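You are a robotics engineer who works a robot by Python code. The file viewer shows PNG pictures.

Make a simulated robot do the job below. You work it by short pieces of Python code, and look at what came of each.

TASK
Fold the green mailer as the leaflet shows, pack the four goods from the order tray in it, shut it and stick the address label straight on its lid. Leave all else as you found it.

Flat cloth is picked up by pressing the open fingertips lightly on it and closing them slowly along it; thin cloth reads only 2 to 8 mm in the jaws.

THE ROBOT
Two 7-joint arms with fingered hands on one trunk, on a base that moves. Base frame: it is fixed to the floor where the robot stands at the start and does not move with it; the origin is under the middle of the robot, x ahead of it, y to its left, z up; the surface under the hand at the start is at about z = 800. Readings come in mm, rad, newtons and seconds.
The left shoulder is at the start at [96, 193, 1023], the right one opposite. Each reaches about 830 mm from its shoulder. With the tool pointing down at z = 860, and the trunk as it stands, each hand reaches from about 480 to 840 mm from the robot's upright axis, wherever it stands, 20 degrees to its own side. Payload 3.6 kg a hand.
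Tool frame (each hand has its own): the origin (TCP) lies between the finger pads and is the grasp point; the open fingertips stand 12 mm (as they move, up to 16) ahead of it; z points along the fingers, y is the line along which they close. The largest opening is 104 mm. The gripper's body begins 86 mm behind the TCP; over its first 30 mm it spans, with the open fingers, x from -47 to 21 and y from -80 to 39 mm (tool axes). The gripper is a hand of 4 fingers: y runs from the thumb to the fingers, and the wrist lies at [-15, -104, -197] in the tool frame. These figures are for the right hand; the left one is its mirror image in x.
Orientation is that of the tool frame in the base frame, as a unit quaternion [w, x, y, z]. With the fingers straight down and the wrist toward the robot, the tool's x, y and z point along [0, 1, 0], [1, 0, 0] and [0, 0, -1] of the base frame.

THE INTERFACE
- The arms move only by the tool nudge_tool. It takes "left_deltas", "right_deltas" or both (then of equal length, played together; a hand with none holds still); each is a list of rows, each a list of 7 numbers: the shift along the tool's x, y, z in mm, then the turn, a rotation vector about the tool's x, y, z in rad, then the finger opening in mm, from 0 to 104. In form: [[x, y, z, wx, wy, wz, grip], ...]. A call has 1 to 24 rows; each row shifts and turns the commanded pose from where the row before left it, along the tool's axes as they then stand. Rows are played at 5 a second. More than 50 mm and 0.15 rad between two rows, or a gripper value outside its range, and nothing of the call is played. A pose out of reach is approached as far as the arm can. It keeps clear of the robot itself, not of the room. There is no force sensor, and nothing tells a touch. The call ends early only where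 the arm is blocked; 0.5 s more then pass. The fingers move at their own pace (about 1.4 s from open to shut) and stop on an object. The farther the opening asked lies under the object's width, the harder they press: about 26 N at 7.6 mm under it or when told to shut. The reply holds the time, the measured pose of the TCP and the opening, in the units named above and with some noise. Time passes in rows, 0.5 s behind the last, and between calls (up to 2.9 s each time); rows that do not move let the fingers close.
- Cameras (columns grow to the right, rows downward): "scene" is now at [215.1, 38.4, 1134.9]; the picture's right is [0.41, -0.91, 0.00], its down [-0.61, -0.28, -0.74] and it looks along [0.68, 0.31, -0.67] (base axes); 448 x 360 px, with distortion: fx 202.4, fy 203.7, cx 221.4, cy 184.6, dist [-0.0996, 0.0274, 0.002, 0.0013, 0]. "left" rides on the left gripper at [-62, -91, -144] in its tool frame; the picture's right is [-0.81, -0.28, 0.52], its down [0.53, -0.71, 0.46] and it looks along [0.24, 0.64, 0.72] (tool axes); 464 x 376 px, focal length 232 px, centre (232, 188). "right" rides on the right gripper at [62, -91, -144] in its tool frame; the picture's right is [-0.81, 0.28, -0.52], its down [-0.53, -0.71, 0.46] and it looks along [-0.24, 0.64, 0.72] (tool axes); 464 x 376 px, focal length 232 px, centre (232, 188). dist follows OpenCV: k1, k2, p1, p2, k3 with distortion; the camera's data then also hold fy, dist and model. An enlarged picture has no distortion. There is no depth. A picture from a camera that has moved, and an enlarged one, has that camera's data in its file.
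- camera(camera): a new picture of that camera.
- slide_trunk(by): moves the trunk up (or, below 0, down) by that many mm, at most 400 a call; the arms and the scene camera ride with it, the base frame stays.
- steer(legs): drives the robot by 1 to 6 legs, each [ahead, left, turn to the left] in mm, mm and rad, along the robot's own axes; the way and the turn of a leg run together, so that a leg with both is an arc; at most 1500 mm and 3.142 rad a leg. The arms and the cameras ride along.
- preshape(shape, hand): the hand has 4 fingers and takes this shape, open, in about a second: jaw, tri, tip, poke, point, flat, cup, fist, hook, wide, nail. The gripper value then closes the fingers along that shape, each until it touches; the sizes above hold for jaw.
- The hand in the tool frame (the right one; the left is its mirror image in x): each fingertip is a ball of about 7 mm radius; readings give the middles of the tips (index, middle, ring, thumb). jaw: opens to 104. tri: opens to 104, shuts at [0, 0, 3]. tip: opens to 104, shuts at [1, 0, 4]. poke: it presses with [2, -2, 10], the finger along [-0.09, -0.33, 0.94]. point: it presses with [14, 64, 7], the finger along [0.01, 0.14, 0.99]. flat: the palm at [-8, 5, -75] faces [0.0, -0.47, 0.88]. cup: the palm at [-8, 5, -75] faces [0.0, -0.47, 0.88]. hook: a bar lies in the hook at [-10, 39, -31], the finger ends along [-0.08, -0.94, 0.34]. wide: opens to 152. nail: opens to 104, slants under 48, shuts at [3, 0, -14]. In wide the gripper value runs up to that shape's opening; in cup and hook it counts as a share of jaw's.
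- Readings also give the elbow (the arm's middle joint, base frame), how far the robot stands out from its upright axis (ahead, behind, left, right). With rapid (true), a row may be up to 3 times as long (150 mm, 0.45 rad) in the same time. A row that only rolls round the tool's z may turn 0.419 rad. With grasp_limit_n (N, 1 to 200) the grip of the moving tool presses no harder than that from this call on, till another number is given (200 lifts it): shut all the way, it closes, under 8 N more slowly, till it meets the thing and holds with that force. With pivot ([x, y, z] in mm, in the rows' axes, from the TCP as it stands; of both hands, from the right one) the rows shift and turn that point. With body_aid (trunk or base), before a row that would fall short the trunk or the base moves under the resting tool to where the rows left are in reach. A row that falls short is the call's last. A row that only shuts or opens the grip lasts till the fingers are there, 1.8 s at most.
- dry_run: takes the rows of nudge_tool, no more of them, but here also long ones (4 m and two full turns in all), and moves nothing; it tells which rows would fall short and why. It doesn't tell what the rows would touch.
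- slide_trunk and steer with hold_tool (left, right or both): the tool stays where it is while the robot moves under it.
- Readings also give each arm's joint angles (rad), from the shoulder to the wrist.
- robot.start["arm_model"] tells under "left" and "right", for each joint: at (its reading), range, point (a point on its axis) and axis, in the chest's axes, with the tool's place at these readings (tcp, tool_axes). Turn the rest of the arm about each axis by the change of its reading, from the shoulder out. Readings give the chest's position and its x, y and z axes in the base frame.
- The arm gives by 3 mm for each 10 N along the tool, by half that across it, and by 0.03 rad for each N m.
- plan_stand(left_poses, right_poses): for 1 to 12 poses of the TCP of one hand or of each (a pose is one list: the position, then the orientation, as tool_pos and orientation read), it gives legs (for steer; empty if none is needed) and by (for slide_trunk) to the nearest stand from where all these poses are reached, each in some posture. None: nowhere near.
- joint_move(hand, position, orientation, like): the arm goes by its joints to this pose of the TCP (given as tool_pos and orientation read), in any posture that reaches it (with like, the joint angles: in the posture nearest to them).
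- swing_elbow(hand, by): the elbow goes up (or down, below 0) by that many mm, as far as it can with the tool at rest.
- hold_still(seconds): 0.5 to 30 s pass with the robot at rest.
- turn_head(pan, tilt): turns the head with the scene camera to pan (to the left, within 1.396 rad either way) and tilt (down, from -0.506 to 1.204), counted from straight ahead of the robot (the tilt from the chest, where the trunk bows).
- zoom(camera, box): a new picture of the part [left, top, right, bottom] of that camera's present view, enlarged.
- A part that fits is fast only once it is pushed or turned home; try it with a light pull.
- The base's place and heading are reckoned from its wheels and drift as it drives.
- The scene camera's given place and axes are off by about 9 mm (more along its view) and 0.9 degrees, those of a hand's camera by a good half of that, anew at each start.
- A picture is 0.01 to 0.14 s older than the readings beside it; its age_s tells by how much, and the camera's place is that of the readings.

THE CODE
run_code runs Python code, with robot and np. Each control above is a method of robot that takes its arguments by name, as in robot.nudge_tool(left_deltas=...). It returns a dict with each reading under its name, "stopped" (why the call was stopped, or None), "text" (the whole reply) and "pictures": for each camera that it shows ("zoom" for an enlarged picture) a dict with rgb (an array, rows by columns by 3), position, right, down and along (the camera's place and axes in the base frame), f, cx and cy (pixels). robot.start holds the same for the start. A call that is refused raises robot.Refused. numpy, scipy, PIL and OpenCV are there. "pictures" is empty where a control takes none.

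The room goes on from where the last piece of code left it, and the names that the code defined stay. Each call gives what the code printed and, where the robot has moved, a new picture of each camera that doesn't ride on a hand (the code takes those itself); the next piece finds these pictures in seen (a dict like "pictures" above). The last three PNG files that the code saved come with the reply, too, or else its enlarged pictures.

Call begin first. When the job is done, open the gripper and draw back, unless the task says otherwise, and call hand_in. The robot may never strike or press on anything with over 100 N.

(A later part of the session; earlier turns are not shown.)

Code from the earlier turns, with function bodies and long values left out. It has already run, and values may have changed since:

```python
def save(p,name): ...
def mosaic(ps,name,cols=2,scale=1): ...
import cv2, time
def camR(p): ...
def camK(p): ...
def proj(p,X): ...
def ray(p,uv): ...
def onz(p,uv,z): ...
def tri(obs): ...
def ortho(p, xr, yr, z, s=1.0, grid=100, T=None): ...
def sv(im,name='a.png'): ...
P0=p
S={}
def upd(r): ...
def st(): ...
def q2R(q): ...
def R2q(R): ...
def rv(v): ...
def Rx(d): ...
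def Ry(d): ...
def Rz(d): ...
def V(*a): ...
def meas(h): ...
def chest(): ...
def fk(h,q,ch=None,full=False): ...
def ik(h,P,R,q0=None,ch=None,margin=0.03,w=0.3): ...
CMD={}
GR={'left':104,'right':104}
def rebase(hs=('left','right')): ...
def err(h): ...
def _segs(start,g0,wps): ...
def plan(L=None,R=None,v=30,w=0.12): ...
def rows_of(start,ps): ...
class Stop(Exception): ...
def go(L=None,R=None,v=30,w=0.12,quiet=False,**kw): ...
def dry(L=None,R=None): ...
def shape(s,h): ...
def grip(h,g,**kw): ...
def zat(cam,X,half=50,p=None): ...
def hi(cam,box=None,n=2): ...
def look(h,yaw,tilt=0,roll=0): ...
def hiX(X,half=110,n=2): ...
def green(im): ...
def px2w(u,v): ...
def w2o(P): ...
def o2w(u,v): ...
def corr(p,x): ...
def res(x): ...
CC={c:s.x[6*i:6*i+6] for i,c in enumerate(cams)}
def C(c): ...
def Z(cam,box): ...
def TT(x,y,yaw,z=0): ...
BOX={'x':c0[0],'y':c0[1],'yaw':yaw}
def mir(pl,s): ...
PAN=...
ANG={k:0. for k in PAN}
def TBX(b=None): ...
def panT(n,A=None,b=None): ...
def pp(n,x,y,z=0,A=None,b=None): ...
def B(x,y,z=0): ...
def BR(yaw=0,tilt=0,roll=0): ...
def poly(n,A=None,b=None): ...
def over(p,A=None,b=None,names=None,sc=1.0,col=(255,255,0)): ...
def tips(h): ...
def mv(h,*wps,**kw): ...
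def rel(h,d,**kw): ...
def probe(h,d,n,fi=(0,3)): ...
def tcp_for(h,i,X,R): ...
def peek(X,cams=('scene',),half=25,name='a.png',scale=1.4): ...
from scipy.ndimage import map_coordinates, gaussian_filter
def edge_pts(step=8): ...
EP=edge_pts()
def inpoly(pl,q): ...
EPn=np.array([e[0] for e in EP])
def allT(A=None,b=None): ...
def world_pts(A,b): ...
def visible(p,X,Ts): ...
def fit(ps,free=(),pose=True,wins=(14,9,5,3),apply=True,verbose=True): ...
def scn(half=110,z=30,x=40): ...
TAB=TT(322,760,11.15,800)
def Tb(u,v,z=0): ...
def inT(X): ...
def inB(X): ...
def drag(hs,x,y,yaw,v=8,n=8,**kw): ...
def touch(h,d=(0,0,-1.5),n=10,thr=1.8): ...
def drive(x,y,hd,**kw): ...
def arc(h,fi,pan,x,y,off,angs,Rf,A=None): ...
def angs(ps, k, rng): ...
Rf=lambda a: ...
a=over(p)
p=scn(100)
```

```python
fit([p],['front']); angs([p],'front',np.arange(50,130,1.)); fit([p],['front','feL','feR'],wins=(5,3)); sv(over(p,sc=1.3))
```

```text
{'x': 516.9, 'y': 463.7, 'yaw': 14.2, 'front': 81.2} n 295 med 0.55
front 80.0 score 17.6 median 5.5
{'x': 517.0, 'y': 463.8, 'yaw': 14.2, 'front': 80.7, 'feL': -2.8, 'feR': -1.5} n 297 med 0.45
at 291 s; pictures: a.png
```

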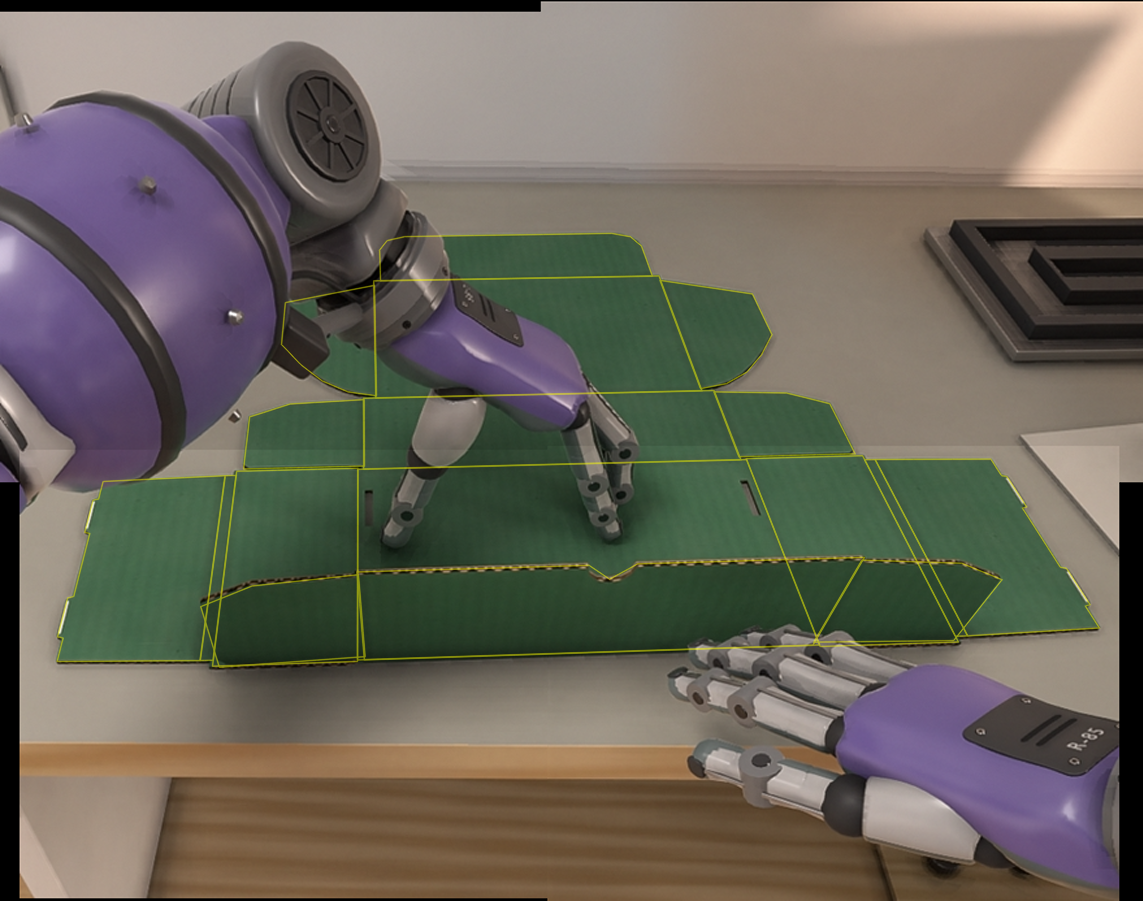

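```python
ANG.update(feL=0,feR=0)
rel('left',(0,0,18),quiet=True)
mv('left',(B(20,-5,25),BR(-85,-0.7)),(B(20,-5,13),)); touch('left',thr=5.0)
mv('right',*arc('right',1,'front',-134,-30,-9,list(np.arange(66,133,6)),Rf))
for h in('left','right'): print(h,err(h),[inB(t).round(1) for t in tips(h)])
p=scn(100); ANG['front']=130; fit([p],[]); angs([p],'front',np.arange(100,160,1.)); a=over(p)
mv('right',*arc('right',1,'front',-134,-30,-9,np.arange(124,56,-8),Rf))
p=scn(100); angs([p],'front',np.arange(50,130,1.)); fit([p],['front']); mosaic([a,over(p)],'a.png')
```

```text
left [536.8 463.4 815.6] err [-0.9 -0.5  1.1] [ 0.1 -0.1  0.1] w 103.0
left touch 1.1 [2.2, 3.3, 4.4, 6.1, 7.5] tips z [812.1 810.4 814.6 812.6] cmd [537.7 463.9 807. ]
right [386.3 374.2 850.6] err [0.  2.2 0.7] [-0.  -0.1  0.2] w 0.1
left (array([1.848, 0.134, 7.143]), array([-0.923, -0.741,  0.204])) [array([ 20.7, -63.6,  10.2]), array([ 37.6, -64. ,   8.8]), array([ 54.3, -62.1,  12.8]), array([17.3, 54.4, 10.7])]
right (array([0.04 , 2.218, 0.729]), array([-0.024, -0.064,  0.21 ])) [array([-59.7,  -9.9,  56.3]), array([-45.2, -27.8,  47.1]), array([-43.3, -51.4,  55.9]), array([-101.7,    5.1,   86.1])]
{'x': 518.0, 'y': 463.5, 'yaw': 14.1} n 204 med 0.61
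front 124.0 score 9.7 median 8.3
right [337.5 341.9 814. ] err [ 0.   0.7 -0.9] [-0.3  0.1 -0.2] w 0.1
front 86.0 score 16.4 median 6.0
{'x': 518.3, 'y': 463.8, 'yaw': 14.0, 'front': 88.5} n 236 med 0.46
at 301 s; pictures: scene, a.png
```

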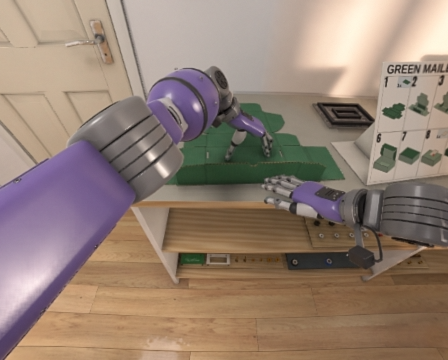

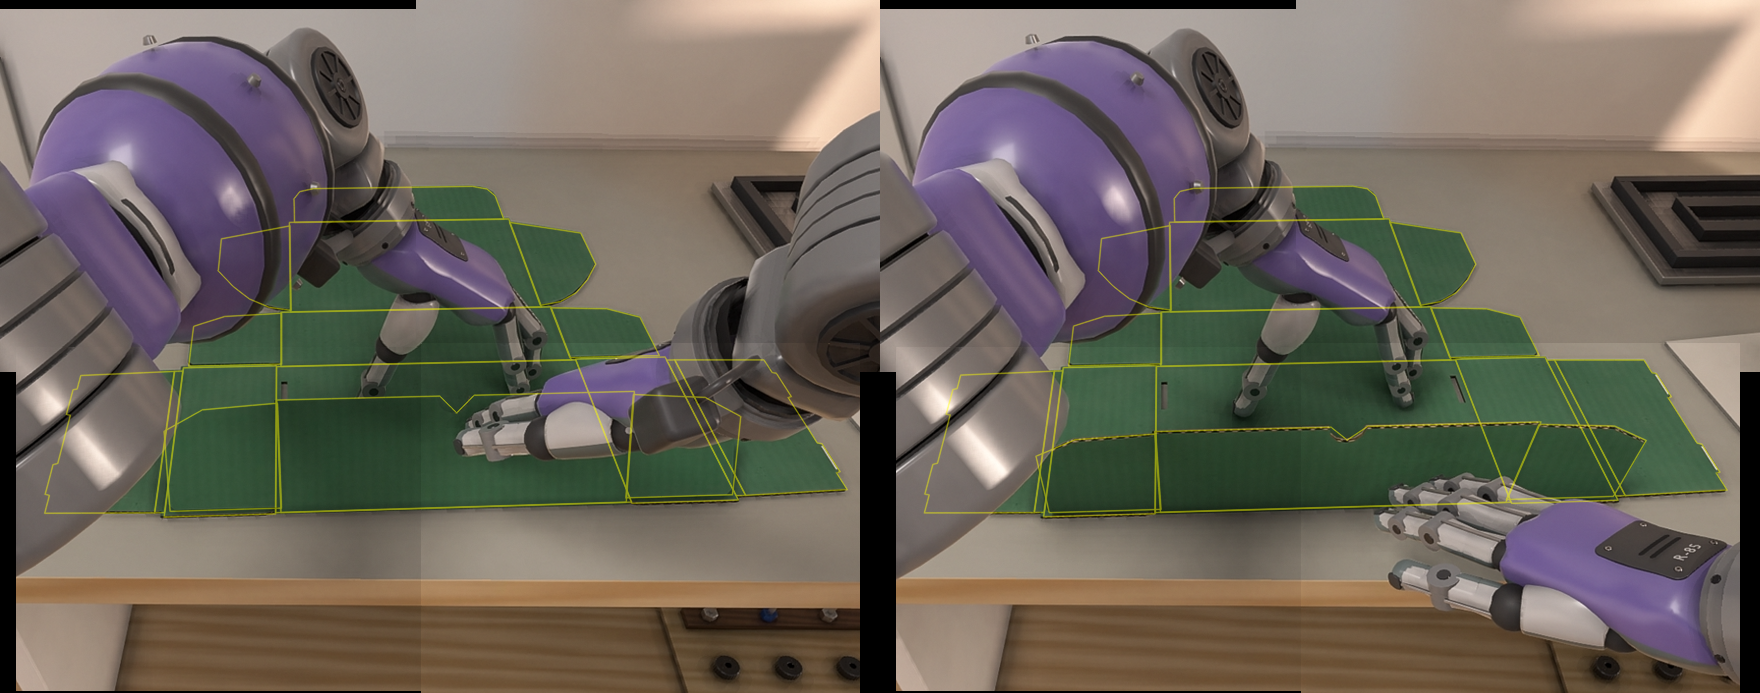

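```python
mv('left',(CMD['left'][0]+V(0,0,110),),(V(370,720,950),look(0,-40,10)),v=30)
mv('right',(CMD['right'][0]+V(-20,0,90),),v=30)
shape('jaw','right'); grip('right',50)
mv('right',(V(400,380,950),look(0,25,5)),v=30)
upd(robot.turn_head(pan=0,tilt=1.2)); p=C('scene'); upd(robot.turn_head(pan=1.0,tilt=0.9)); p2=C('scene'); upd(robot.turn_head(pan=0,tilt=0.85))
mosaic([p,p2],'a.png',scale=1.5)
```

```text
left [368.4 720.4 950.7] err [-1.6  0.4  0.7] [-0.2 -0.5 -0.1] w 103.1
right [321.7 341.4 898.3] err [ 4.2  0.2 -6.6] [-0.4  0.  -0.3] w 0.1
right [403.9 381.1 943.6] err [ 3.9  1.1 -6.4] [-0.1  0.4 -0.2] w 50.7
at 314 s; pictures: scene, a.png
```

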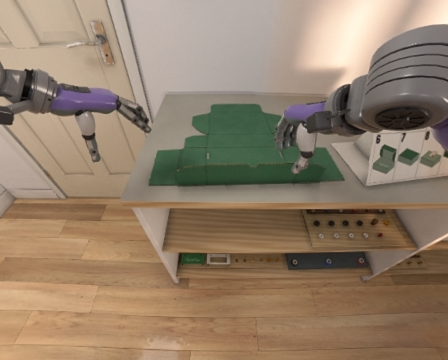

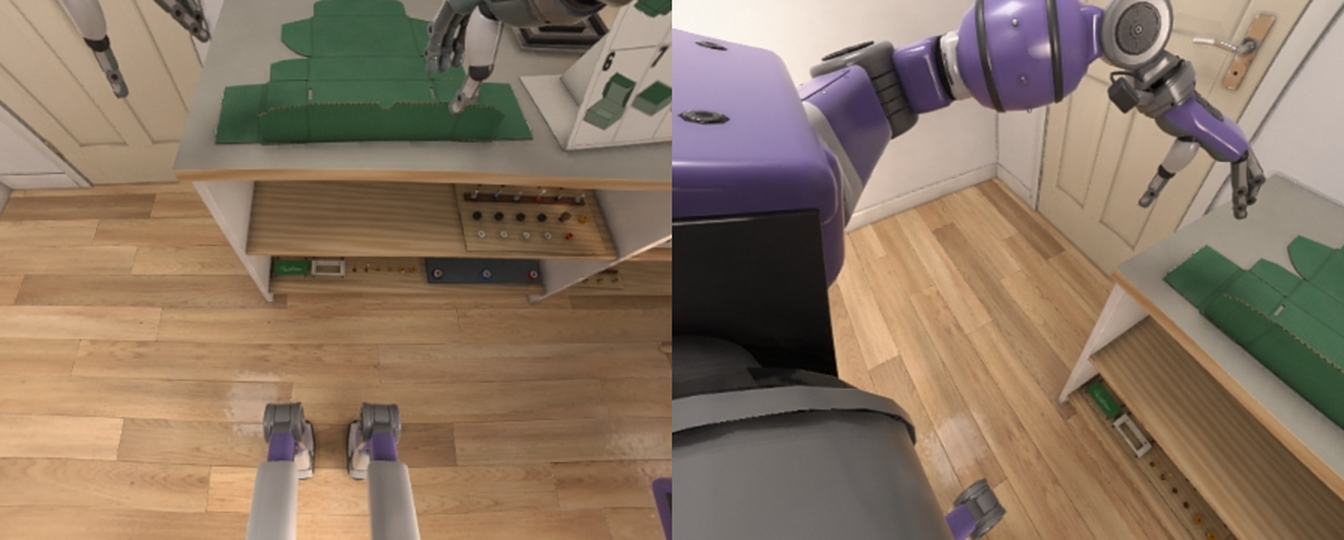

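```python
print(S['last']['text'])
t=Tb(-480,-170); drive(t[0],t[1],0.195)
mv('right',(V(380,330,950),look(0,25,5)),v=30)
p=scn(110); fit([p],['front'],wins=(20,14,9,5,3)); sv(over(p,sc=1.0)); st()
```

```text
time: 309.8
left_tool_pos: [368.4, 720.5, 950.9]
left_orientation: [0.081, 0.903, 0.42, 0.039]
left_width: 103.1
left_shape: jaw
left_fingertips: [[-6.4, 57.9, 2.8], [11.1, 59.0, 3.9], [27.2, 59.5, 0.5], [0.9, -59.9, 1.5]]
left_joint angles: [1.796, 1.175, -1.063, 1.85, 1.726, -0.993, -0.311]
left_elbow: [3.9, 911.5, 1065.5]
right_tool_pos: [403.9, 381.1, 943.6]
right_orientation: [0.021, 0.539, 0.842, 0.034]
right_width: 50.7
right_shape: jaw
right_fingertips: [[6.4, 32.1, 3.8], [-10.3, 32.3, 4.3], [-26.6, 32.4, -0.8], [0.6, -33.0, 2.9]]
right_joint angles: [2.269, 0.983, -1.611, 2.238, 1.025, -1.222, 1.134]
right_elbow: [236.6, 34.1, 1128.2]
right joints allow a turn about the tool's z of: [2.443, -3.84]
trunk travel left (down, up): [-328.0, 208.0]
robot x, y, heading: [-119.1, 408.9, 0.199]
stands out: [610.0, 277.0, 543.0, 499.0]
chest position: [-55.3, 421.0, 1112.2]
chest axes: [[0.8265, 0.1652, -0.5381], [-0.196, 0.9806, 0.0], [0.5276, 0.1055, 0.8429]]
head pan, tilt: [-0.002, 0.85]
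robot [-116.2, 501.7, 0.192] None
right [381.6 332.5 948.8] err [ 1.6  2.5 -1.2] [ 0.1  0.  -0.2] w 50.7
{'x': 517.9, 'y': 465.2, 'yaw': 13.9, 'front': 87.7} n 324 med 0.52
time 317.7; stopped None; left_tool_pos [373.3, 811.3, 951.3]; left_orientation [0.081, 0.904, 0.417, 0.037]; left_width 103.1; right_tool_pos [381.6, 332.5, 948.8]; right_orientation [0.023, 0.538, 0.842, 0.037]; right_width 50.7; robot x, y, heading [-116.2, 501.8, 0.192]; chest position [-53.3, 512.9, 1112.6]; trunk travel left (down, up) [-333.0, 203.0];
at 318 s; pictures: scene, a.png
```

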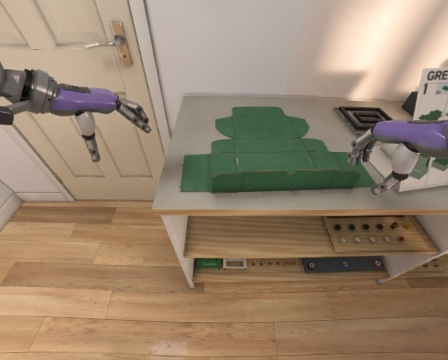

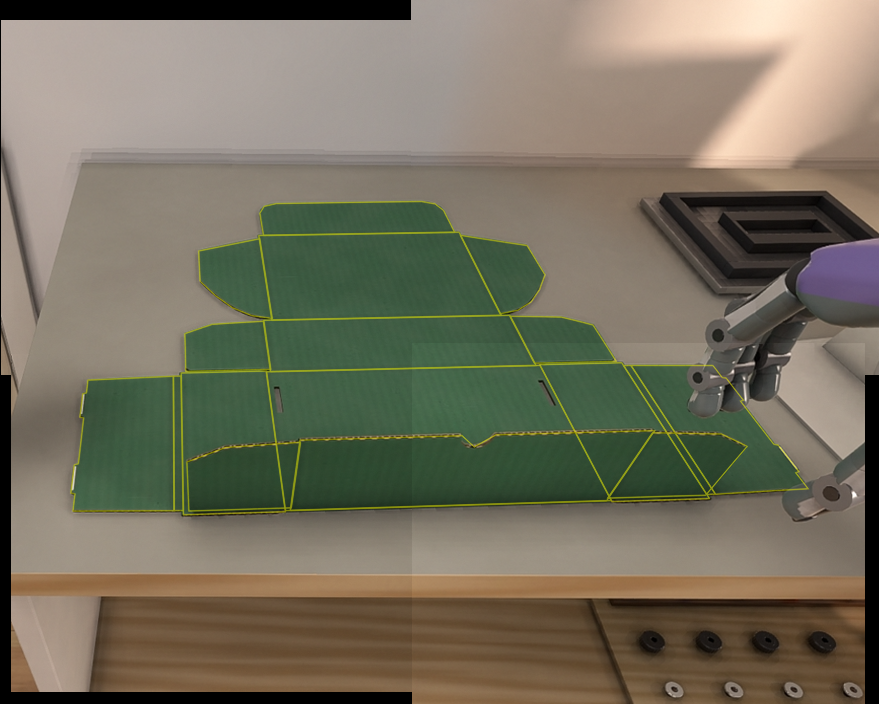

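```python
def at(h,P,R=None,n=2,tol=1.2,**kw):
    R=CMD[h][1] if R is None else R
    mv(h,(P,R),quiet=True,**kw)
    for i in range(n):
        e=err(h)
        if np.linalg.norm(e[0])<tol and np.linalg.norm(e[1])<0.7: break
        p,Rm=meas(h); CMD[h]=(P+(p-P)*0.8,rv(np.radians(e[1])*0.8)@R); mv(h,(P,R),quiet=True)
    print(h,'at',meas(h)[0],err(h)[0].round(1),err(h)[1].round(1))
Rr=BR(0,2); P=pp('front',-124,-32,0.5-1.2)
print(ik('right',P,Rr))
t=Tb(140,-128); D=TBX({'x':t[0],'y':t[1],'yaw':41})@np.linalg.inv(TBX())
dry(R=[(P+V(0,0,70),Rr),(P,),(D[:3,:3]@P+D[:3,3],D[:3,:3]@Rr)])
at('right',P+V(0,0,55),Rr); mv('right',(P,),v=10)
print(grip('right',0,grasp_limit_n=20),S['right_fingertips'])
peek(P,('scene','right'),half=40);
```

```text
(array([ 2.029,  1.043, -1.643,  2.09 ,  0.811, -1.132,  1.188]), 0.0002609870162622099)
every row is in reach
right fingertips at the last pose, as now bent (base frame): [[467.0, 612.0, 845.0], [478.0, 599.0, 845.0], [489.0, 588.0, 849.0], [422.0, 565.0, 844.0]]
right at [449.6 414.6 903.8] [ 0.8 -0.6 -0.1] [-0.5  0.1  0. ]
right [450.  413.5 848.3] err [ 1.2 -1.7 -0.6] [-0.5  0.1 -0.1] w 50.8
0.3 [[6.2, 5.8, 3.0], [-10.7, 4.9, 3.5], [-27.9, 5.7, 0.2], [-0.1, -8.5, 3.1]]
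at 324 s; pictures: scene, a.png
```

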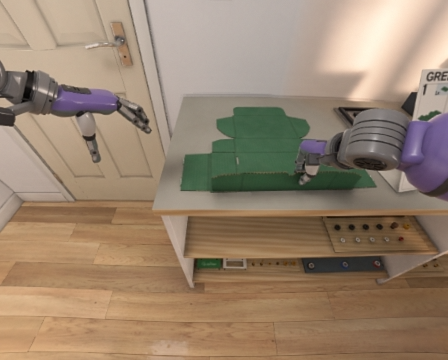

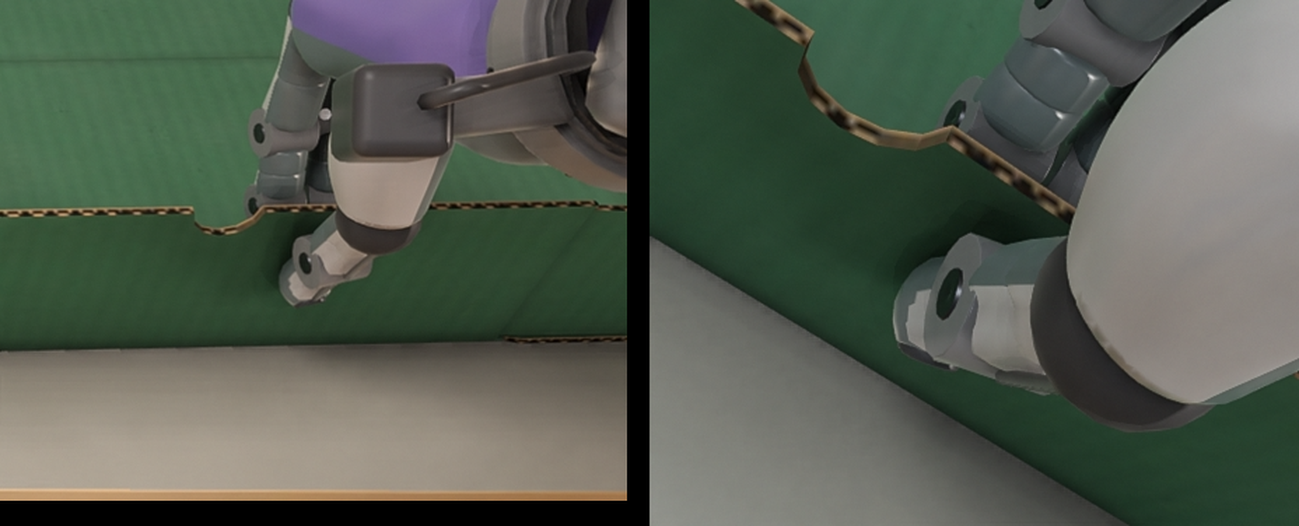

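```python
t=Tb(140,-215); drag(['right'],t[0],t[1],20,v=8,n=6); print(t)
p=scn(110); fit([p],[],wins=(25,20,14,9,5,3)); sv(over(p,sc=1.0))
```

```text
right [437.9 518.2 849. ] err [ 0.3 -0.8  0.1] [-0.2 -0.2 -0.3] w 0.3
[500.934 576.131 800.   ]
{'x': 507.1, 'y': 554.7, 'yaw': 22.7} n 58 med 1.13
at 328 s; pictures: scene, a.png
```

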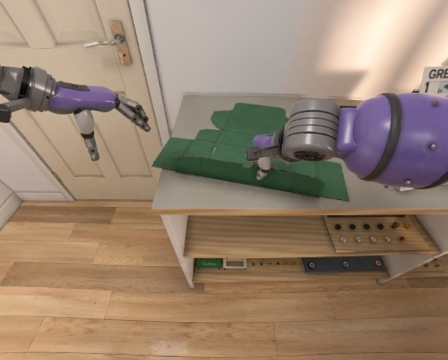

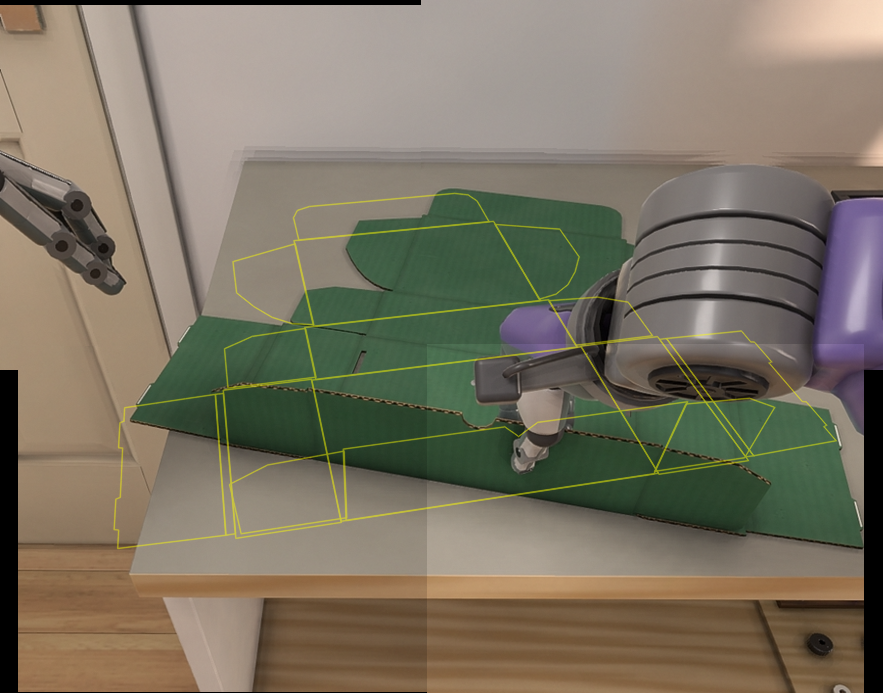

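```python
def setbox(X,xy,yaw):
    d=Rz(yaw)@V(xy[0],xy[1],0); BOX.update(x=X[0]-d[0],y=X[1]-d[1],yaw=yaw)
setbox(meas('right')[0],(-78,-32),-3)
grip('right',50); rel('right',(0,0,70),quiet=True); mv('right',(V(380,330,950),look(0,25,5)),v=30)
p=scn(110); fit([p],['front'],wins=(25,20,14,9,5,3)); sv(over(p,sc=1.0))
```

```text
right [380.3 330.5 951.5] err [0.3 0.5 1.5] [-0.4  0.  -0.2] w 48.8
{'x': 517.0, 'y': 551.2, 'yaw': -0.5, 'front': 84.6} n 334 med 0.52
at 332 s; pictures: scene, a.png
```

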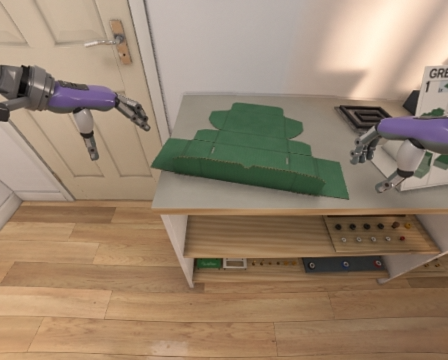

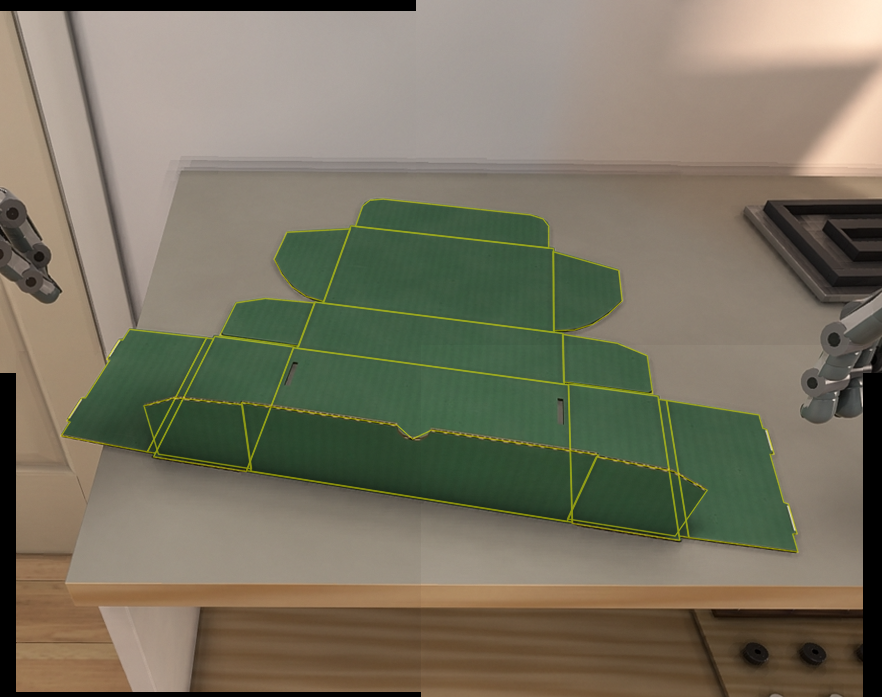

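```python
grip('left',50)
RL=BR(0,5,-12); RR=BR(0,5,12); print(RL[:,2],RR[:,2])
PL=pp('front',-127,85,-0.7); PR=pp('front',-127,-85,-0.7)
t=Tb(140,-128); D=TBX({'x':t[0],'y':t[1],'yaw':41})@np.linalg.inv(TBX())
tf=lambda D,P,R:(D[:3,:3]@P+D[:3,3],D[:3,:3]@R)
for h,P,R in(('left',PL,RL),('right',PR,RR)): print(ik(h,P,R),ik(h,*tf(D,P,R)))
dry(L=[(PL+V(0,0,60),RL),(PL,),tf(D,PL,RL)],R=[(PR+V(0,0,60),RR),(PR,),tf(D,PR,RR)])
```

```text
[ 0.083 -0.209 -0.974] [ 0.087  0.207 -0.974]
(array([ 1.76 ,  0.661, -1.303,  1.909,  0.756, -1.143,  1.138]), 0.0003820044833864278) (array([ 1.873,  0.621, -1.513,  2.192,  0.586, -1.786,  2.041]), 0.0007631172164085761)
(array([ 1.973,  0.956, -1.602,  2.178,  0.653, -1.251,  1.653]), 0.0002872834126579137) (array([ 1.995,  0.787, -1.569,  1.71 ,  1.286, -0.737,  0.547]), 0.0003170956855411519)
every row is in reach
left fingertips at the last pose, as now bent (base frame): [[395.0, 687.0, 852.0], [385.0, 701.0, 848.0], [375.0, 714.0, 849.0], [343.0, 650.0, 846.0]]
right fingertips at the last pose, as now bent (base frame): [[498.0, 569.0, 851.0], [509.0, 556.0, 848.0], [522.0, 544.0, 848.0], [453.0, 522.0, 846.0]]
at 334 s; pictures: scene
```

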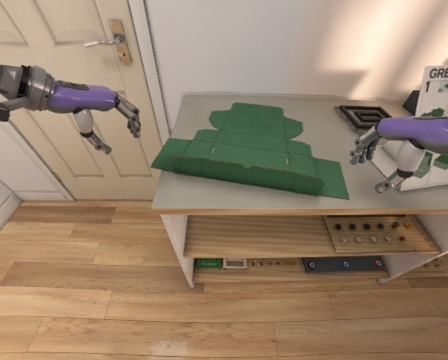

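```python
def grip2(gl,gr,**kw):
    upd(robot.nudge_tool(left_deltas=[[0]*6+[gl]],right_deltas=[[0]*6+[gr]],**kw)); GR['left']=gl; GR['right']=gr; return S['left_width'],S['right_width']
at('left',PL+V(0,0,55),RL); at('right',PR+V(0,0,55),RR)
go(L=[(PL,)],R=[(PR,)],v=10)
print(grip2(0,0,grasp_limit_n=12))
drag(['left','right'],t[0],t[1],41,v=8,n=10)
grip2(45,45)
go(L=[(CMD['left'][0]+V(0,0,60),),(V(330,880,950),look(0,-30,10))],R=[(CMD['right'][0]+V(0,0,60),),(V(420,400,960),look(0,45,5))])
p=scn(110); fit([p],['front'],wins=(25,20,14,9,5,3)); sv(over(p,sc=1.2)); print(inT(B(0,0)),inT(B(130,115)))
```

```text
left at [434.9 636.4 907.5] [-1.  -0.5  0.8] [-0.5  0.3  0.3]
right at [435.5 466.8 906.6] [ 1.1 -0.1 -0.1] [-0.2  0.1 -0.3]
left [434.5 635.8 853. ] err [-1.4 -1.1  1.3] [-0.3  0.1  0.2] w 49.5
right [433.8 465.4 851.8] err [-0.6 -1.5  0.1] [-0.3  0.1 -0.3] w 48.8
(0.0, 0.0)
left [364.5 672.2 853.6] err [-2.   0.3  1.9] [-0.5 -0.2  0.1] w 0.0
right [477.7 543.5 851.7] err [-0.3 -0.1  0. ] [-0.4  0.2  0.2] w 0.0
left [328.3 879.7 950.8] err [-1.7 -0.3  0.8] [-0.4  0.   0.1] w 42.9
right [420.8 400.6 959.7] err [ 0.8  0.6 -0.3] [-0.2  0.3  0. ] w 44.1
{'x': 480.3, 'y': 659.4, 'yaw': 41.6, 'front': 85.4} n 337 med 0.46
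[ 135.904 -129.296    1.457] [189.742  35.708   1.457]
at 352 s; pictures: scene, a.png
```

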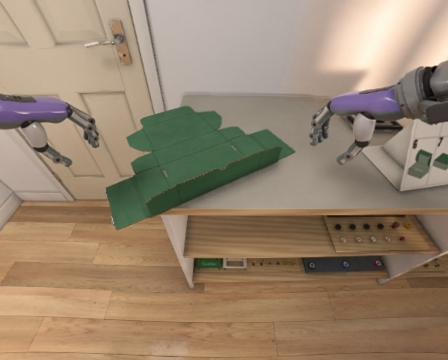

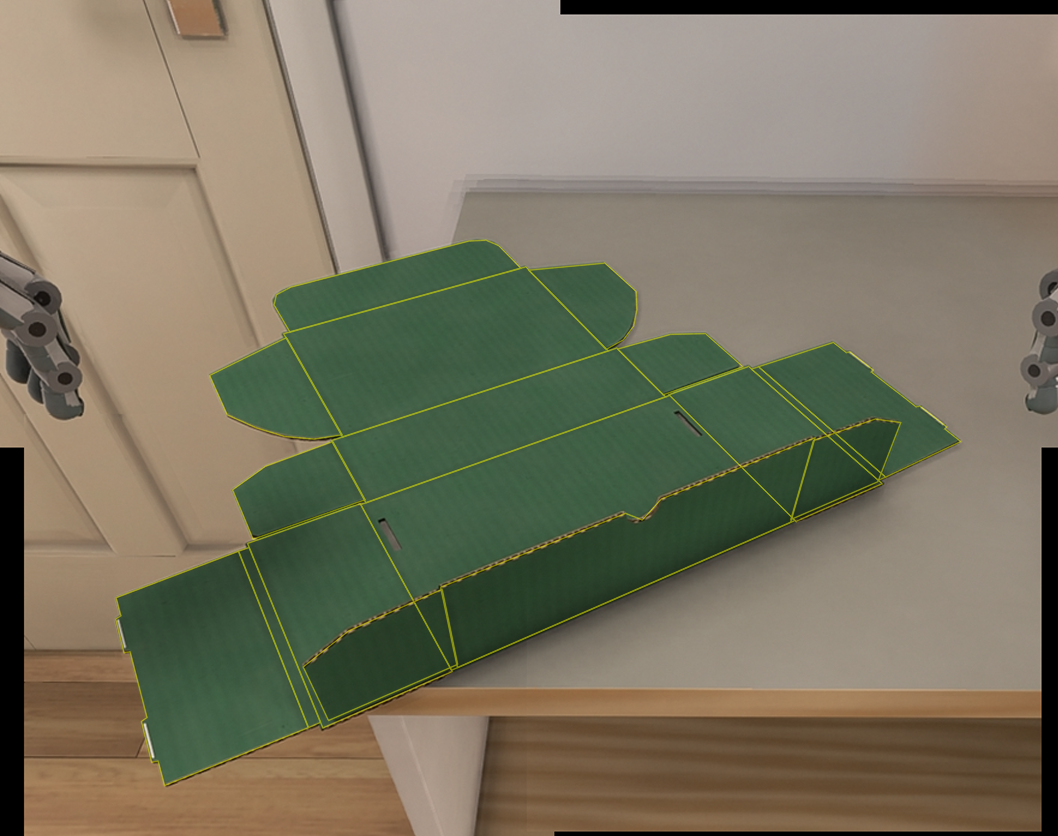

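```python
def seg(a,b,r1,r2,n):
    a=np.array(a,float); b=np.array(b,float); return [np.r_[a+(b-a)*t,r1+(r2-r1)*t] for t in np.linspace(0,1,n)]
def chain(m,tip,L,sign):
    m=np.array(m,float); tip=np.array(tip,float); d=np.linalg.norm(tip-m); best=None
    for a in np.linspace(0,1.7,60):
        an=np.array([0,a,a*1.8]) if len(L)==3 else np.array([0,a])
        pts=np.cumsum(np.c_[np.cos(an),np.sin(an)]*np.array(L)[:,None],0)
        if best is None or abs(np.linalg.norm(pts[-1])-d)<best[0]: best=(abs(np.linalg.norm(pts[-1])-d),pts)
    pts=best[1]; e=pts[-1]/np.linalg.norm(pts[-1]); al=pts@e*d/np.linalg.norm(pts[-1]); pe=pts@np.array([e[1],-e[0]])
    u=(tip-m)/d; w=np.cross(u,V(1,0,0)); w=w/np.linalg.norm(w)*sign
    return [m]+[m+u*a+w*b for a,b in zip(al,pe)]
def hand_spheres(h,ft=None):
    ft=np.array(S[h+'_fingertips'] if ft is None else ft,float).copy(); sx=1 if h=='right' else -1; ft[:,0]*=sx
    sp=[]; lab=[]
    def add(l,n): sp.extend(l); lab.extend([n]*len(l))
    for i,m in enumerate([(8,28,-76),(-12,32,-76),(-32,26,-78)]):
        c=chain(m,ft[i],(40,29,19),1)
        add(seg(c[0],c[1],11,10,4)+seg(c[1],c[2],10,9,4),'f%d'%i); add(seg(c[2],c[3],9,8,3)[1:],'t%d'%i)
        add(seg(m,(-15+(m[0]+12)*0.7,-50,-128),14,22,6),'palm')
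    c=chain((8,-38,-92),ft[3],(36,37,27),-1)
    add(seg(c[0],c[1],19,14,4)+seg(c[1],c[2],12,10,4),'f3'); add(seg(c[2],c[3],9,8,4)[1:],'t3')
    add(seg((-12,-45,-108),(-15,-68,-145),30,40,3)+seg((-15,-68,-145),(-15,-104,-197),40,50,3),'wrist')
    add(seg((64,-98,-152),(10,-90,-160),24,12,4),'cam')
    sp=np.array(sp); sp[:,0]*=sx; return sp,np.array(lab)
def body(h,P=None,R=None,ft=None,q=None,arm=True):
    if P is None: P,R=meas(h); q=S[h+'_joint angles']
    sp,lab=hand_spheres(h,ft) if not isinstance(ft,tuple) else ft
    W=np.c_[sp[:,:3]@R.T+P,sp[:,3]]
    if arm and q is not None:
        pts=fk(h,q,full=True)[2]; w=P+R@V(-15*(1 if h=='right' else -1),-104,-197); e=pts[3]; u=(e-w)/np.linalg.norm(e-w)
        A=np.array(seg(w+u*60,w+u*125,55,72,3)+seg(w+u*170,e,55,50,4)+seg(e,pts[1],50,60,5)); W=np.vstack([W,A]); lab=np.r_[lab,['fore']*7,['upper']*5]
    return W,lab
def draw_sph(im,p,W,sc=1.0,col=(0,255,255)):
    uv=proj(p,W[:,:3])*sc; r=W[:,3]*p['f']*sc/((W[:,:3]-p['position'])@p['along'])
    for (u,v_),rr in zip(uv,r):
        if np.isfinite(u) and abs(u)<5000 and abs(v_)<5000 and 0<rr<2000: cv2.circle(im,(int(u),int(v_)),int(rr),col,1,cv2.LINE_AA)
    return im
def dist_poly(pl,q):
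    pl=np.array(pl,float); a=pl; d=np.roll(pl,-1,0)-a
    t=np.clip(((q[:,None,:2]-a)*d).sum(-1)/(d*d).sum(-1),0,1); e=np.linalg.norm(q[:,None,:2]-a-t[...,None]*d,axis=-1).min(1)
    e[inpoly(pl,q[:,:2])]=0; return np.hypot(e,q[:,2]+0.75)-0.75
def dbox(q,lo,hi):
    d=np.maximum(np.array(lo)-q,q-np.array(hi)); return np.linalg.norm(np.maximum(d,0),axis=1)+np.minimum(d.max(1),0)
EXTRA={}
def clear(W,lab,A=None,b=None,other=None,thr=6,skip=(),box=True):
    out={}
    def rec(n,d):
        for l in np.unique(lab[d<thr]):
            if (str(l),n) not in skip and n not in skip: out[str(l)+'-'+n]=round(float(d[lab==l].min()),1)
    if box:
        for n,T in allT(A,b).items():
            Ti=np.linalg.inv(T); rec(n,dist_poly(PAN[n][3],W[:,:3]@Ti[:3,:3].T+Ti[:3,3])-W[:,3])
    Ti=np.linalg.inv(TAB); q=W[:,:3]@Ti[:3,:3].T+Ti[:3,3]
    rec('table',dbox(q,(0,-2100,-22),(600,0,0))-W[:,3]); rec('tside',dbox(q,(20,-50,-800),(600,-20,0))-W[:,3]); rec('wall',610-q[:,0]-W[:,3])
    for n,f_ in EXTRA.items(): rec(n,f_(W[:,:3])-W[:,3])
    if other is not None: rec('other',(np.linalg.norm(W[:,None,:3]-other[None,:,:3],axis=-1)-other[None,:,3]).min(1)-W[:,3])
    return out
def check(h,wps,As=None,ft=None,other='auto',thr=4,skip=(),box=True):
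    q=S[h+'_joint angles']; R=CMD[h][1]; hs=hand_spheres(h,ft); o='left' if h=='right' else 'right'
    oth=body(o)[0] if isinstance(other,str) else other
    for i,w in enumerate(wps):
        if len(w)>1 and w[1] is not None: R=w[1]
        q,e=ik(h,w[0],R,q); W,lab=body(h,w[0],R,hs,q)
        print(i,'ik%.0f'%e if e>1 else '',clear(W,lab,As[i] if isinstance(As,list) else As,other=oth,thr=thr,skip=skip,box=box))
p=hi('scene'); im=np.ascontiguousarray(p['rgb']).copy()
for h in('left','right'): draw_sph(im,p,body(h)[0])
sv(cv2.resize(im,None,fx=1.6,fy=1.6))
# leaflet corners
pa=corr(robot.start['pictures']['scene'],CC['scene']); pb=corr(P0,CC['scene'])
for ua,ub in [((250,57),(164,139)),((244,208),(185,226))]: print(tri([(pa,ua),(pb,ub)]))
print(onz(pb,(287,195),800),onz(pb,(185,226),800))
```

```text
(array([ 650.585,  182.001, 1062.925]), [1.9219045302838778, 1.9219045302835966])
(array([484.07 , 118.994, 829.243]), [4.819279745903923, 4.819279745903933])
[ 651.765 -268.571  800.   ] [502.814 129.769 800.   ]
at 352 s; pictures: a.png
```

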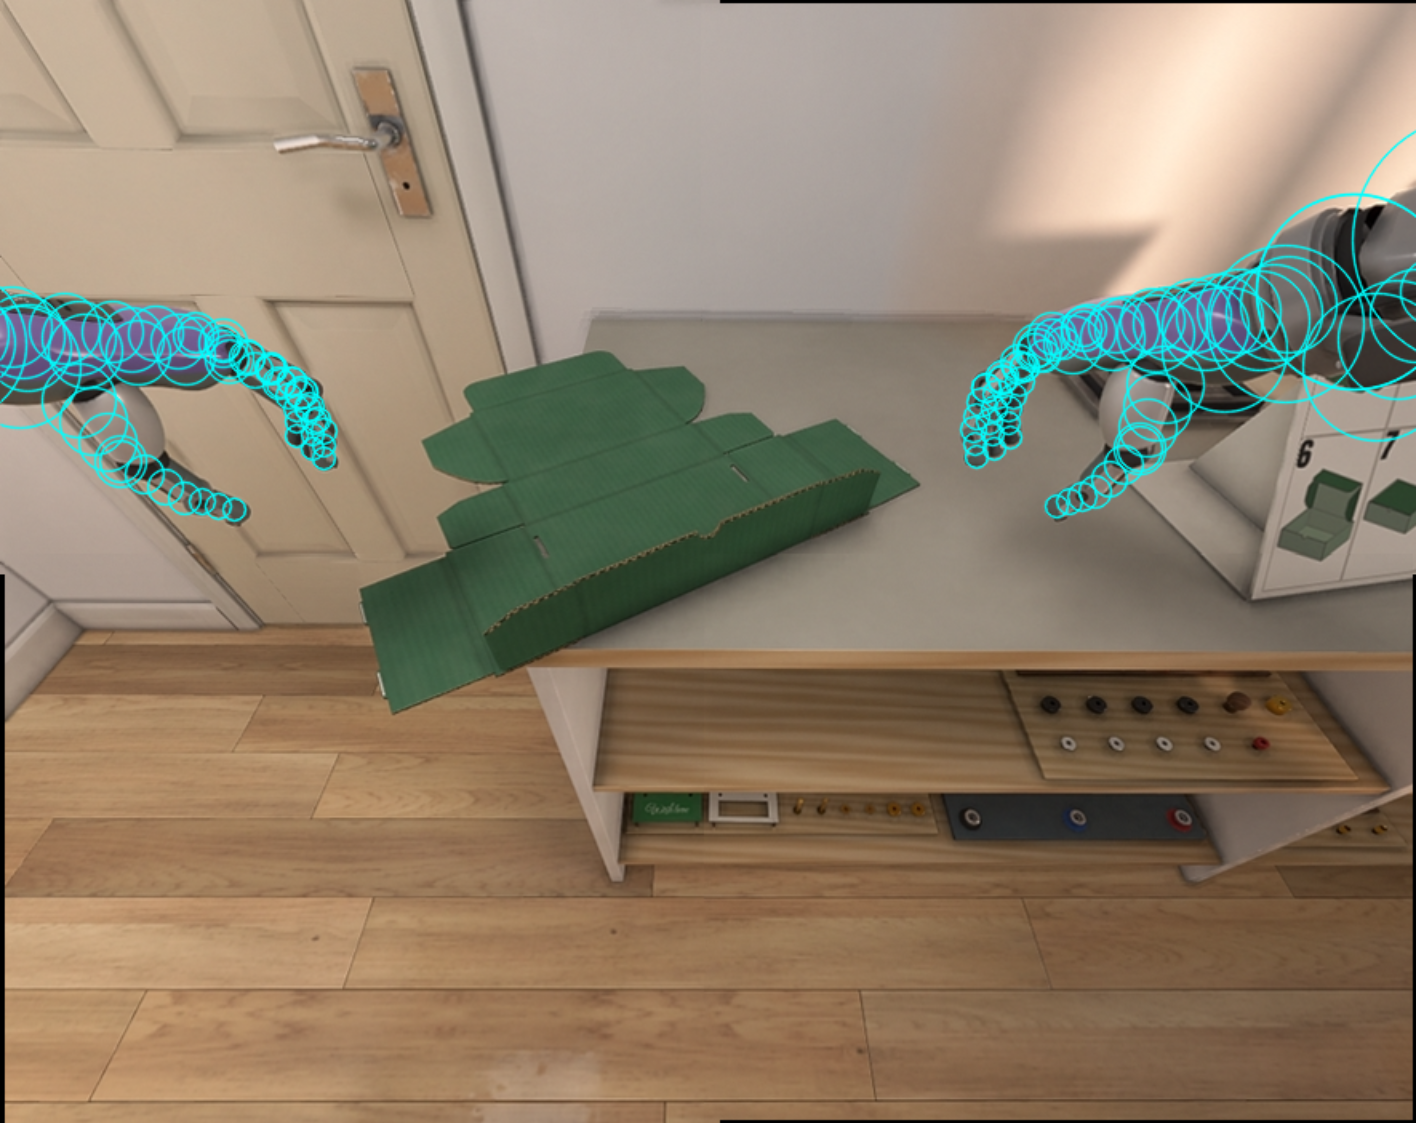

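```python
def hand_spheres(h,ft=None):
    ft=np.array(S[h+'_fingertips'] if ft is None else ft,float).copy(); sx=1 if h=='right' else -1; ft[:,0]*=sx
    sp=[]; lab=[]
    def add(l,n): sp.extend(l); lab.extend([n]*len(l))
    for i,m in enumerate([(8,28,-76),(-12,32,-76),(-32,26,-78)]):
        c=chain(m,ft[i],(40,29,19),1)
        add(seg(c[0],c[1],11,10,4)+seg(c[1],c[2],10,9,4),'f%d'%i); add(seg(c[2],c[3],9,8,3)[1:],'t%d'%i)
        add(seg(m,(-15+(m[0]+12)*0.7,-50,-128),14,22,6),'palm')
    c=chain((6,-28,-86),ft[3],(32,37,27),-1)
    add(seg(c[0],c[1],18,15,4)+seg(c[1],c[2],12,10,4),'f3'); add(seg(c[2],c[3],9,8,4)[1:],'t3')
    add(seg((-12,-45,-108),(-15,-68,-145),30,40,3)+seg((-15,-68,-145),(-15,-104,-197),40,50,3),'wrist')
    add(seg((64,-98,-152),(10,-90,-160),24,12,4),'cam')
    sp=np.array(sp); sp[:,0]*=sx; return sp,np.array(lab)
LF=TT(503,130,20.5,800)
def d_leaf(X):
    Ti=np.linalg.inv(LF); q=X@Ti[:3,:3].T+Ti[:3,3]
    e=V(156,0,263)/np.hypot(156,263); n=V(-263,0,156)/np.hypot(156,263)
    return np.minimum(dbox(np.c_[q@e,q[:,1],q@n],(0,-428,-6),(308,0,0)),dbox(q,(0,-428,0),(192,0,4)))
EXTRA['leaflet']=d_leaf
t=Tb(-370,-110); drive(t[0],t[1],0.195+0.12)
shape('tip','left'); grip('left',0); grip('right',104)
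p=scn(130); fit([p],['front'],wins=(14,9,5,3))
def Rpan(n,A,al,be,ga=0,h='left'):
    T=panT(n,A)[:3,:3]
    R0=np.array([[0,0,-1],[1,0,0],[0,-1,0.]]).T
    return T@Rx(-al)@Rz(-be)@R0@Rz(ga)
hs=hand_spheres('left')
for al,be,ga in [(20,30,0),(20,50,0),(25,30,-20),(25,50,-20),(25,50,20),(25,70,0)]:
    q=S['left_joint angles']; print('==',al,be,ga)
    for a in (0,30,60,90,130):
        R=Rpan('back',{'back':min(a,90)},al,be,ga); P=tcp_for('left',0,pp('back',130,98,-9.5,{'back':a}),R)
        q,e=ik('left',P,R,q); W,lab=body('left',P,R,hs,q); print(a,round(e,1),q.round(2),clear(W,lab,{'back':a},thr=3))
```

```text
robot [-17.2, 579.0, 0.319] None
{'x': 481.3, 'y': 660.5, 'yaw': 41.7, 'front': 87.5} n 337 med 0.54
== 20 30 0
0 0.0 [ 1.1   0.2  -0.3   0.62  2.5  -1.28 -0.6 ] {'f0-back': 0.4, 't0-back': 0.0, 'f0-lid': 0.5, 'f0-dustL': 1.5}
30 0.0 [ 1.23  0.21 -0.25  0.56  2.35 -1.45 -0.97] {'f0-back': 0.4, 't0-back': 0.0, 'f0-lid': 0.5, 'fore-inL': -1.7, 'f0-dustL': 1.5}
60 0.0 [ 1.18  0.22 -0.13  0.85  2.12 -1.5  -1.21] {'f0-back': 0.4, 't0-back': -0.0, 'f0-lid': 0.5, 'f0-dustL': 1.5}
90 0.0 [ 1.09  0.22 -0.05  1.21  1.9  -1.52 -1.42] {'f0-back': 0.4, 't0-back': 0.0, 'f0-lid': 0.5, 'f0-dustL': 1.5}
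130 0.0 [ 0.96  0.22 -0.06  1.39  1.9  -1.47 -1.38] {'t0-back': 0.0, 't3-back': 1.6, 'f3-beL': 3.0}
== 20 50 0
0 34.6 [ 1.4   0.19 -0.73  0.19  2.69 -1.62 -0.68] {'f0-back': -1.8, 't0-back': -0.9, 'f0-lid': -1.8, 'fore-inL': -1.5, 'f0-dustL': -1.1, 'palm-dustL': 1.7}
30 17.0 [ 1.53  0.21 -0.64  0.19  2.4  -1.68 -1.04] {'f0-back': -1.8, 't0-back': -0.9, 'f0-lid': -1.8, 'f0-dustL': -1.1, 'palm-dustL': 1.7}
60 0.0 [ 1.35  0.31 -0.36  0.84  2.01 -1.53 -1.1 ] {'f0-back': -1.8, 't0-back': -0.9, 'f0-lid': -1.8, 'f0-dustL': -1.1, 'palm-dustL': 1.7}
90 0.0 [ 1.16  0.33 -0.21  1.41  1.7  -1.46 -1.18] {'f0-back': -1.8, 't0-back': -0.9, 'f0-lid': -1.8, 'f0-dustL': -1.1, 'palm-dustL': 1.7}
130 0.0 [ 1.04  0.33 -0.21  1.58  1.67 -1.42 -1.11] {'t0-back': 0.0}
== 25 30 -20
0 0.0 [ 1.06  0.3  -0.45  0.79  2.54 -1.13 -0.24] {'t0-back': 0.0}
30 0.0 [ 1.14  0.28 -0.33  0.79  2.35 -1.27 -0.59] {'t0-back': 0.0}
60 0.0 [ 1.11  0.27 -0.18  1.01  2.11 -1.33 -0.85] {'t0-back': -0.0}
90 0.0 [ 1.03  0.25 -0.08  1.31  1.89 -1.37 -1.1 ] {'t0-back': 0.0}
130 0.0 [ 0.9   0.24 -0.07  1.48  1.87 -1.33 -1.06] {'t0-back': 0.0, 't3-back': -0.7, 'f3-beL': -0.9, 't3-beL': -0.2}
== 25 50 -20
0 24.5 [ 1.42  0.2  -0.68  0.19  2.53 -1.59 -0.4 ] {'f0-back': 2.3, 't0-back': 0.0, 'f0-lid': 2.3, 'fore-inL': -2.0}
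30 3.4 [ 1.54  0.21 -0.57  0.19  2.25 -1.62 -0.77] {'f0-back': 2.3, 't0-back': 0.0, 'f0-lid': 2.3}
60 0.0 [ 1.27  0.34 -0.32  1.02  1.91 -1.41 -0.74] {'f0-back': 2.3, 't0-back': -0.0, 'f0-lid': 2.3}
90 0.0 [ 1.1   0.36 -0.21  1.51  1.63 -1.33 -0.87] {'f0-back': 2.3, 't0-back': 0.0, 'f0-lid': 2.3}
130 0.0 [ 0.99  0.36 -0.21  1.66  1.6  -1.29 -0.81] {'t0-back': 0.0, 't3-back': 1.5}
== 25 50 20
0 69.4 [ 1.35  0.13 -0.4   0.19  2.56 -1.77 -0.97] {'f0-back': -5.4, 't0-back': -2.7, 'f0-lid': -6.7, 'fore-inL': -9.8, 'f0-dustL': -7.4, 'palm-dustL': -2.8}
30 58.1 [ 1.51  0.17 -0.47  0.19  2.34 -1.86 -1.33] {'f0-back': -5.4, 't0-back': -2.7, 'f0-lid': -6.7, 'f0-dustL': -7.4, 'palm-dustL': -2.8}
60 16.2 [ 1.66  0.17 -0.51  0.19  2.08 -1.9  -1.7 ] {'f0-back': -5.4, 't0-back': -2.7, 'f0-lid': -6.7, 'f0-dustL': -7.4, 'palm-dustL': -2.8}
90 0.0 [ 1.36  0.26 -0.26  1.1   1.74 -1.76 -1.58] {'f0-back': -5.4, 't0-back': -2.7, 'f0-lid': -6.7, 'f0-dustL': -7.4, 'palm-dustL': -2.8}
130 0.0 [ 1.23  0.26 -0.25  1.31  1.73 -1.72 -1.49] {'t0-back': 0.0}
== 25 70 0
0 87.7 [ 1.48  0.19 -0.89  0.19  2.68 -1.81 -0.71] {'f0-back': -4.5, 't0-back': -2.3, 'f0-lid': -7.5, 'palm-lid': -7.8, 'f0-dustL': -3.3, 'palm-dustL': -6.3}
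30 53.9 [ 1.65  0.2  -0.91  0.19  2.4  -1.8  -1.06] {'f0-back': -4.5, 't0-back': -2.3, 'f0-lid': -7.5, 'palm-lid': -7.8, 'f0-dustL': -3.3, 'palm-dustL': -6.3}
60 0.0 [ 1.69  0.31 -0.91  0.56  2.19 -1.63 -1.22] {'f0-back': -4.5, 't0-back': -2.3, 'f0-lid': -7.5, 'palm-lid': -7.8, 'f0-dustL': -3.3, 'palm-dustL': -6.3}
90 0.0 [ 1.53  0.59 -0.85  1.43  1.86 -1.26 -1.05] {'f0-back': -4.5, 't0-back': -2.3, 'f0-lid': -7.5, 'palm-lid': -7.8, 'f0-dustL': -3.3, 'palm-dustL': -6.3}
130 0.0 [ 1.44  0.62 -0.81  1.6   1.79 -1.21 -0.96] {'t0-back': 0.0}
at 361 s; pictures: scene, 510_zoom.png, 511_zoom.png, 512_zoom.png
```

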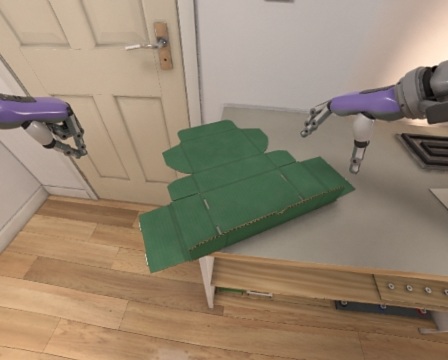

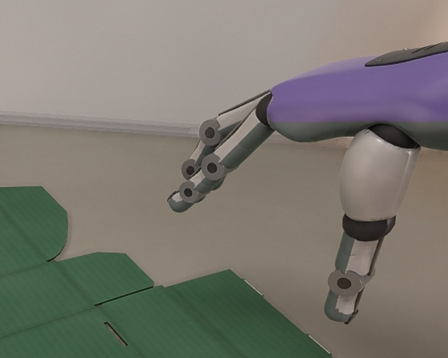

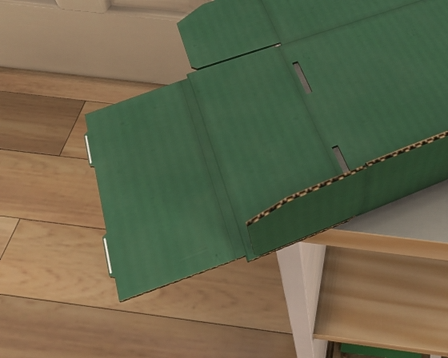

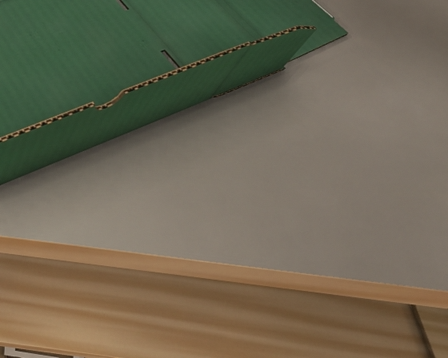

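```python
t=Tb(-370,-60); drive(t[0],t[1],0.195+0.12)
p=scn(130); fit([p],['front'],wins=(14,9,5,3))
RH=BR(85,0,-22); 
PH=tcp_for('right',3,B(5,-44,13),RH); print([inB(PH+RH@np.array(t)).round(1) for t in S['right_fingertips']])
check('right',[(PH+V(0,0,110),RH),(PH+V(0,0,40),),(PH,)])
check('right',[(PH,RH)]*3,[{'back':90},{'back':130,'lid':-15},{'back':130,'lid':-25}])
sv(over(p,sc=0.8))
```

```text
robot [-30.3, 631.8, 0.313] None
{'x': 481.4, 'y': 660.9, 'yaw': 41.7, 'front': 87.9} n 337 med 0.54
[array([ 9.8, 71.8,  8.7]), array([25.8, 71.1, 14.5]), array([40.1, 71.2, 23.8]), array([  5., -44.,  13.])]
0  {}
1  {}
2  {'t0-base': 0.7, 't0-table': 2.2}
0  {'t0-base': 0.7, 't0-table': 2.2}
1  {'t0-base': 0.7, 'f2-back': -6.6, 't2-back': 0.7, 'f2-lid': -11.0, 'palm-lid': -17.5, 'wrist-lid': -26.0, 'wrist-tuck': -31.0, 'wrist-dustR': -9.5, 't0-table': 2.2}
2  {'t0-base': 0.7, 'f2-back': -6.6, 't2-back': 0.7, 'f2-lid': -8.3, 'palm-lid': -7.7, 'wrist-lid': -1.3, 'wrist-tuck': -1.6, 't0-table': 2.2}
at 362 s; pictures: scene, a.png
```

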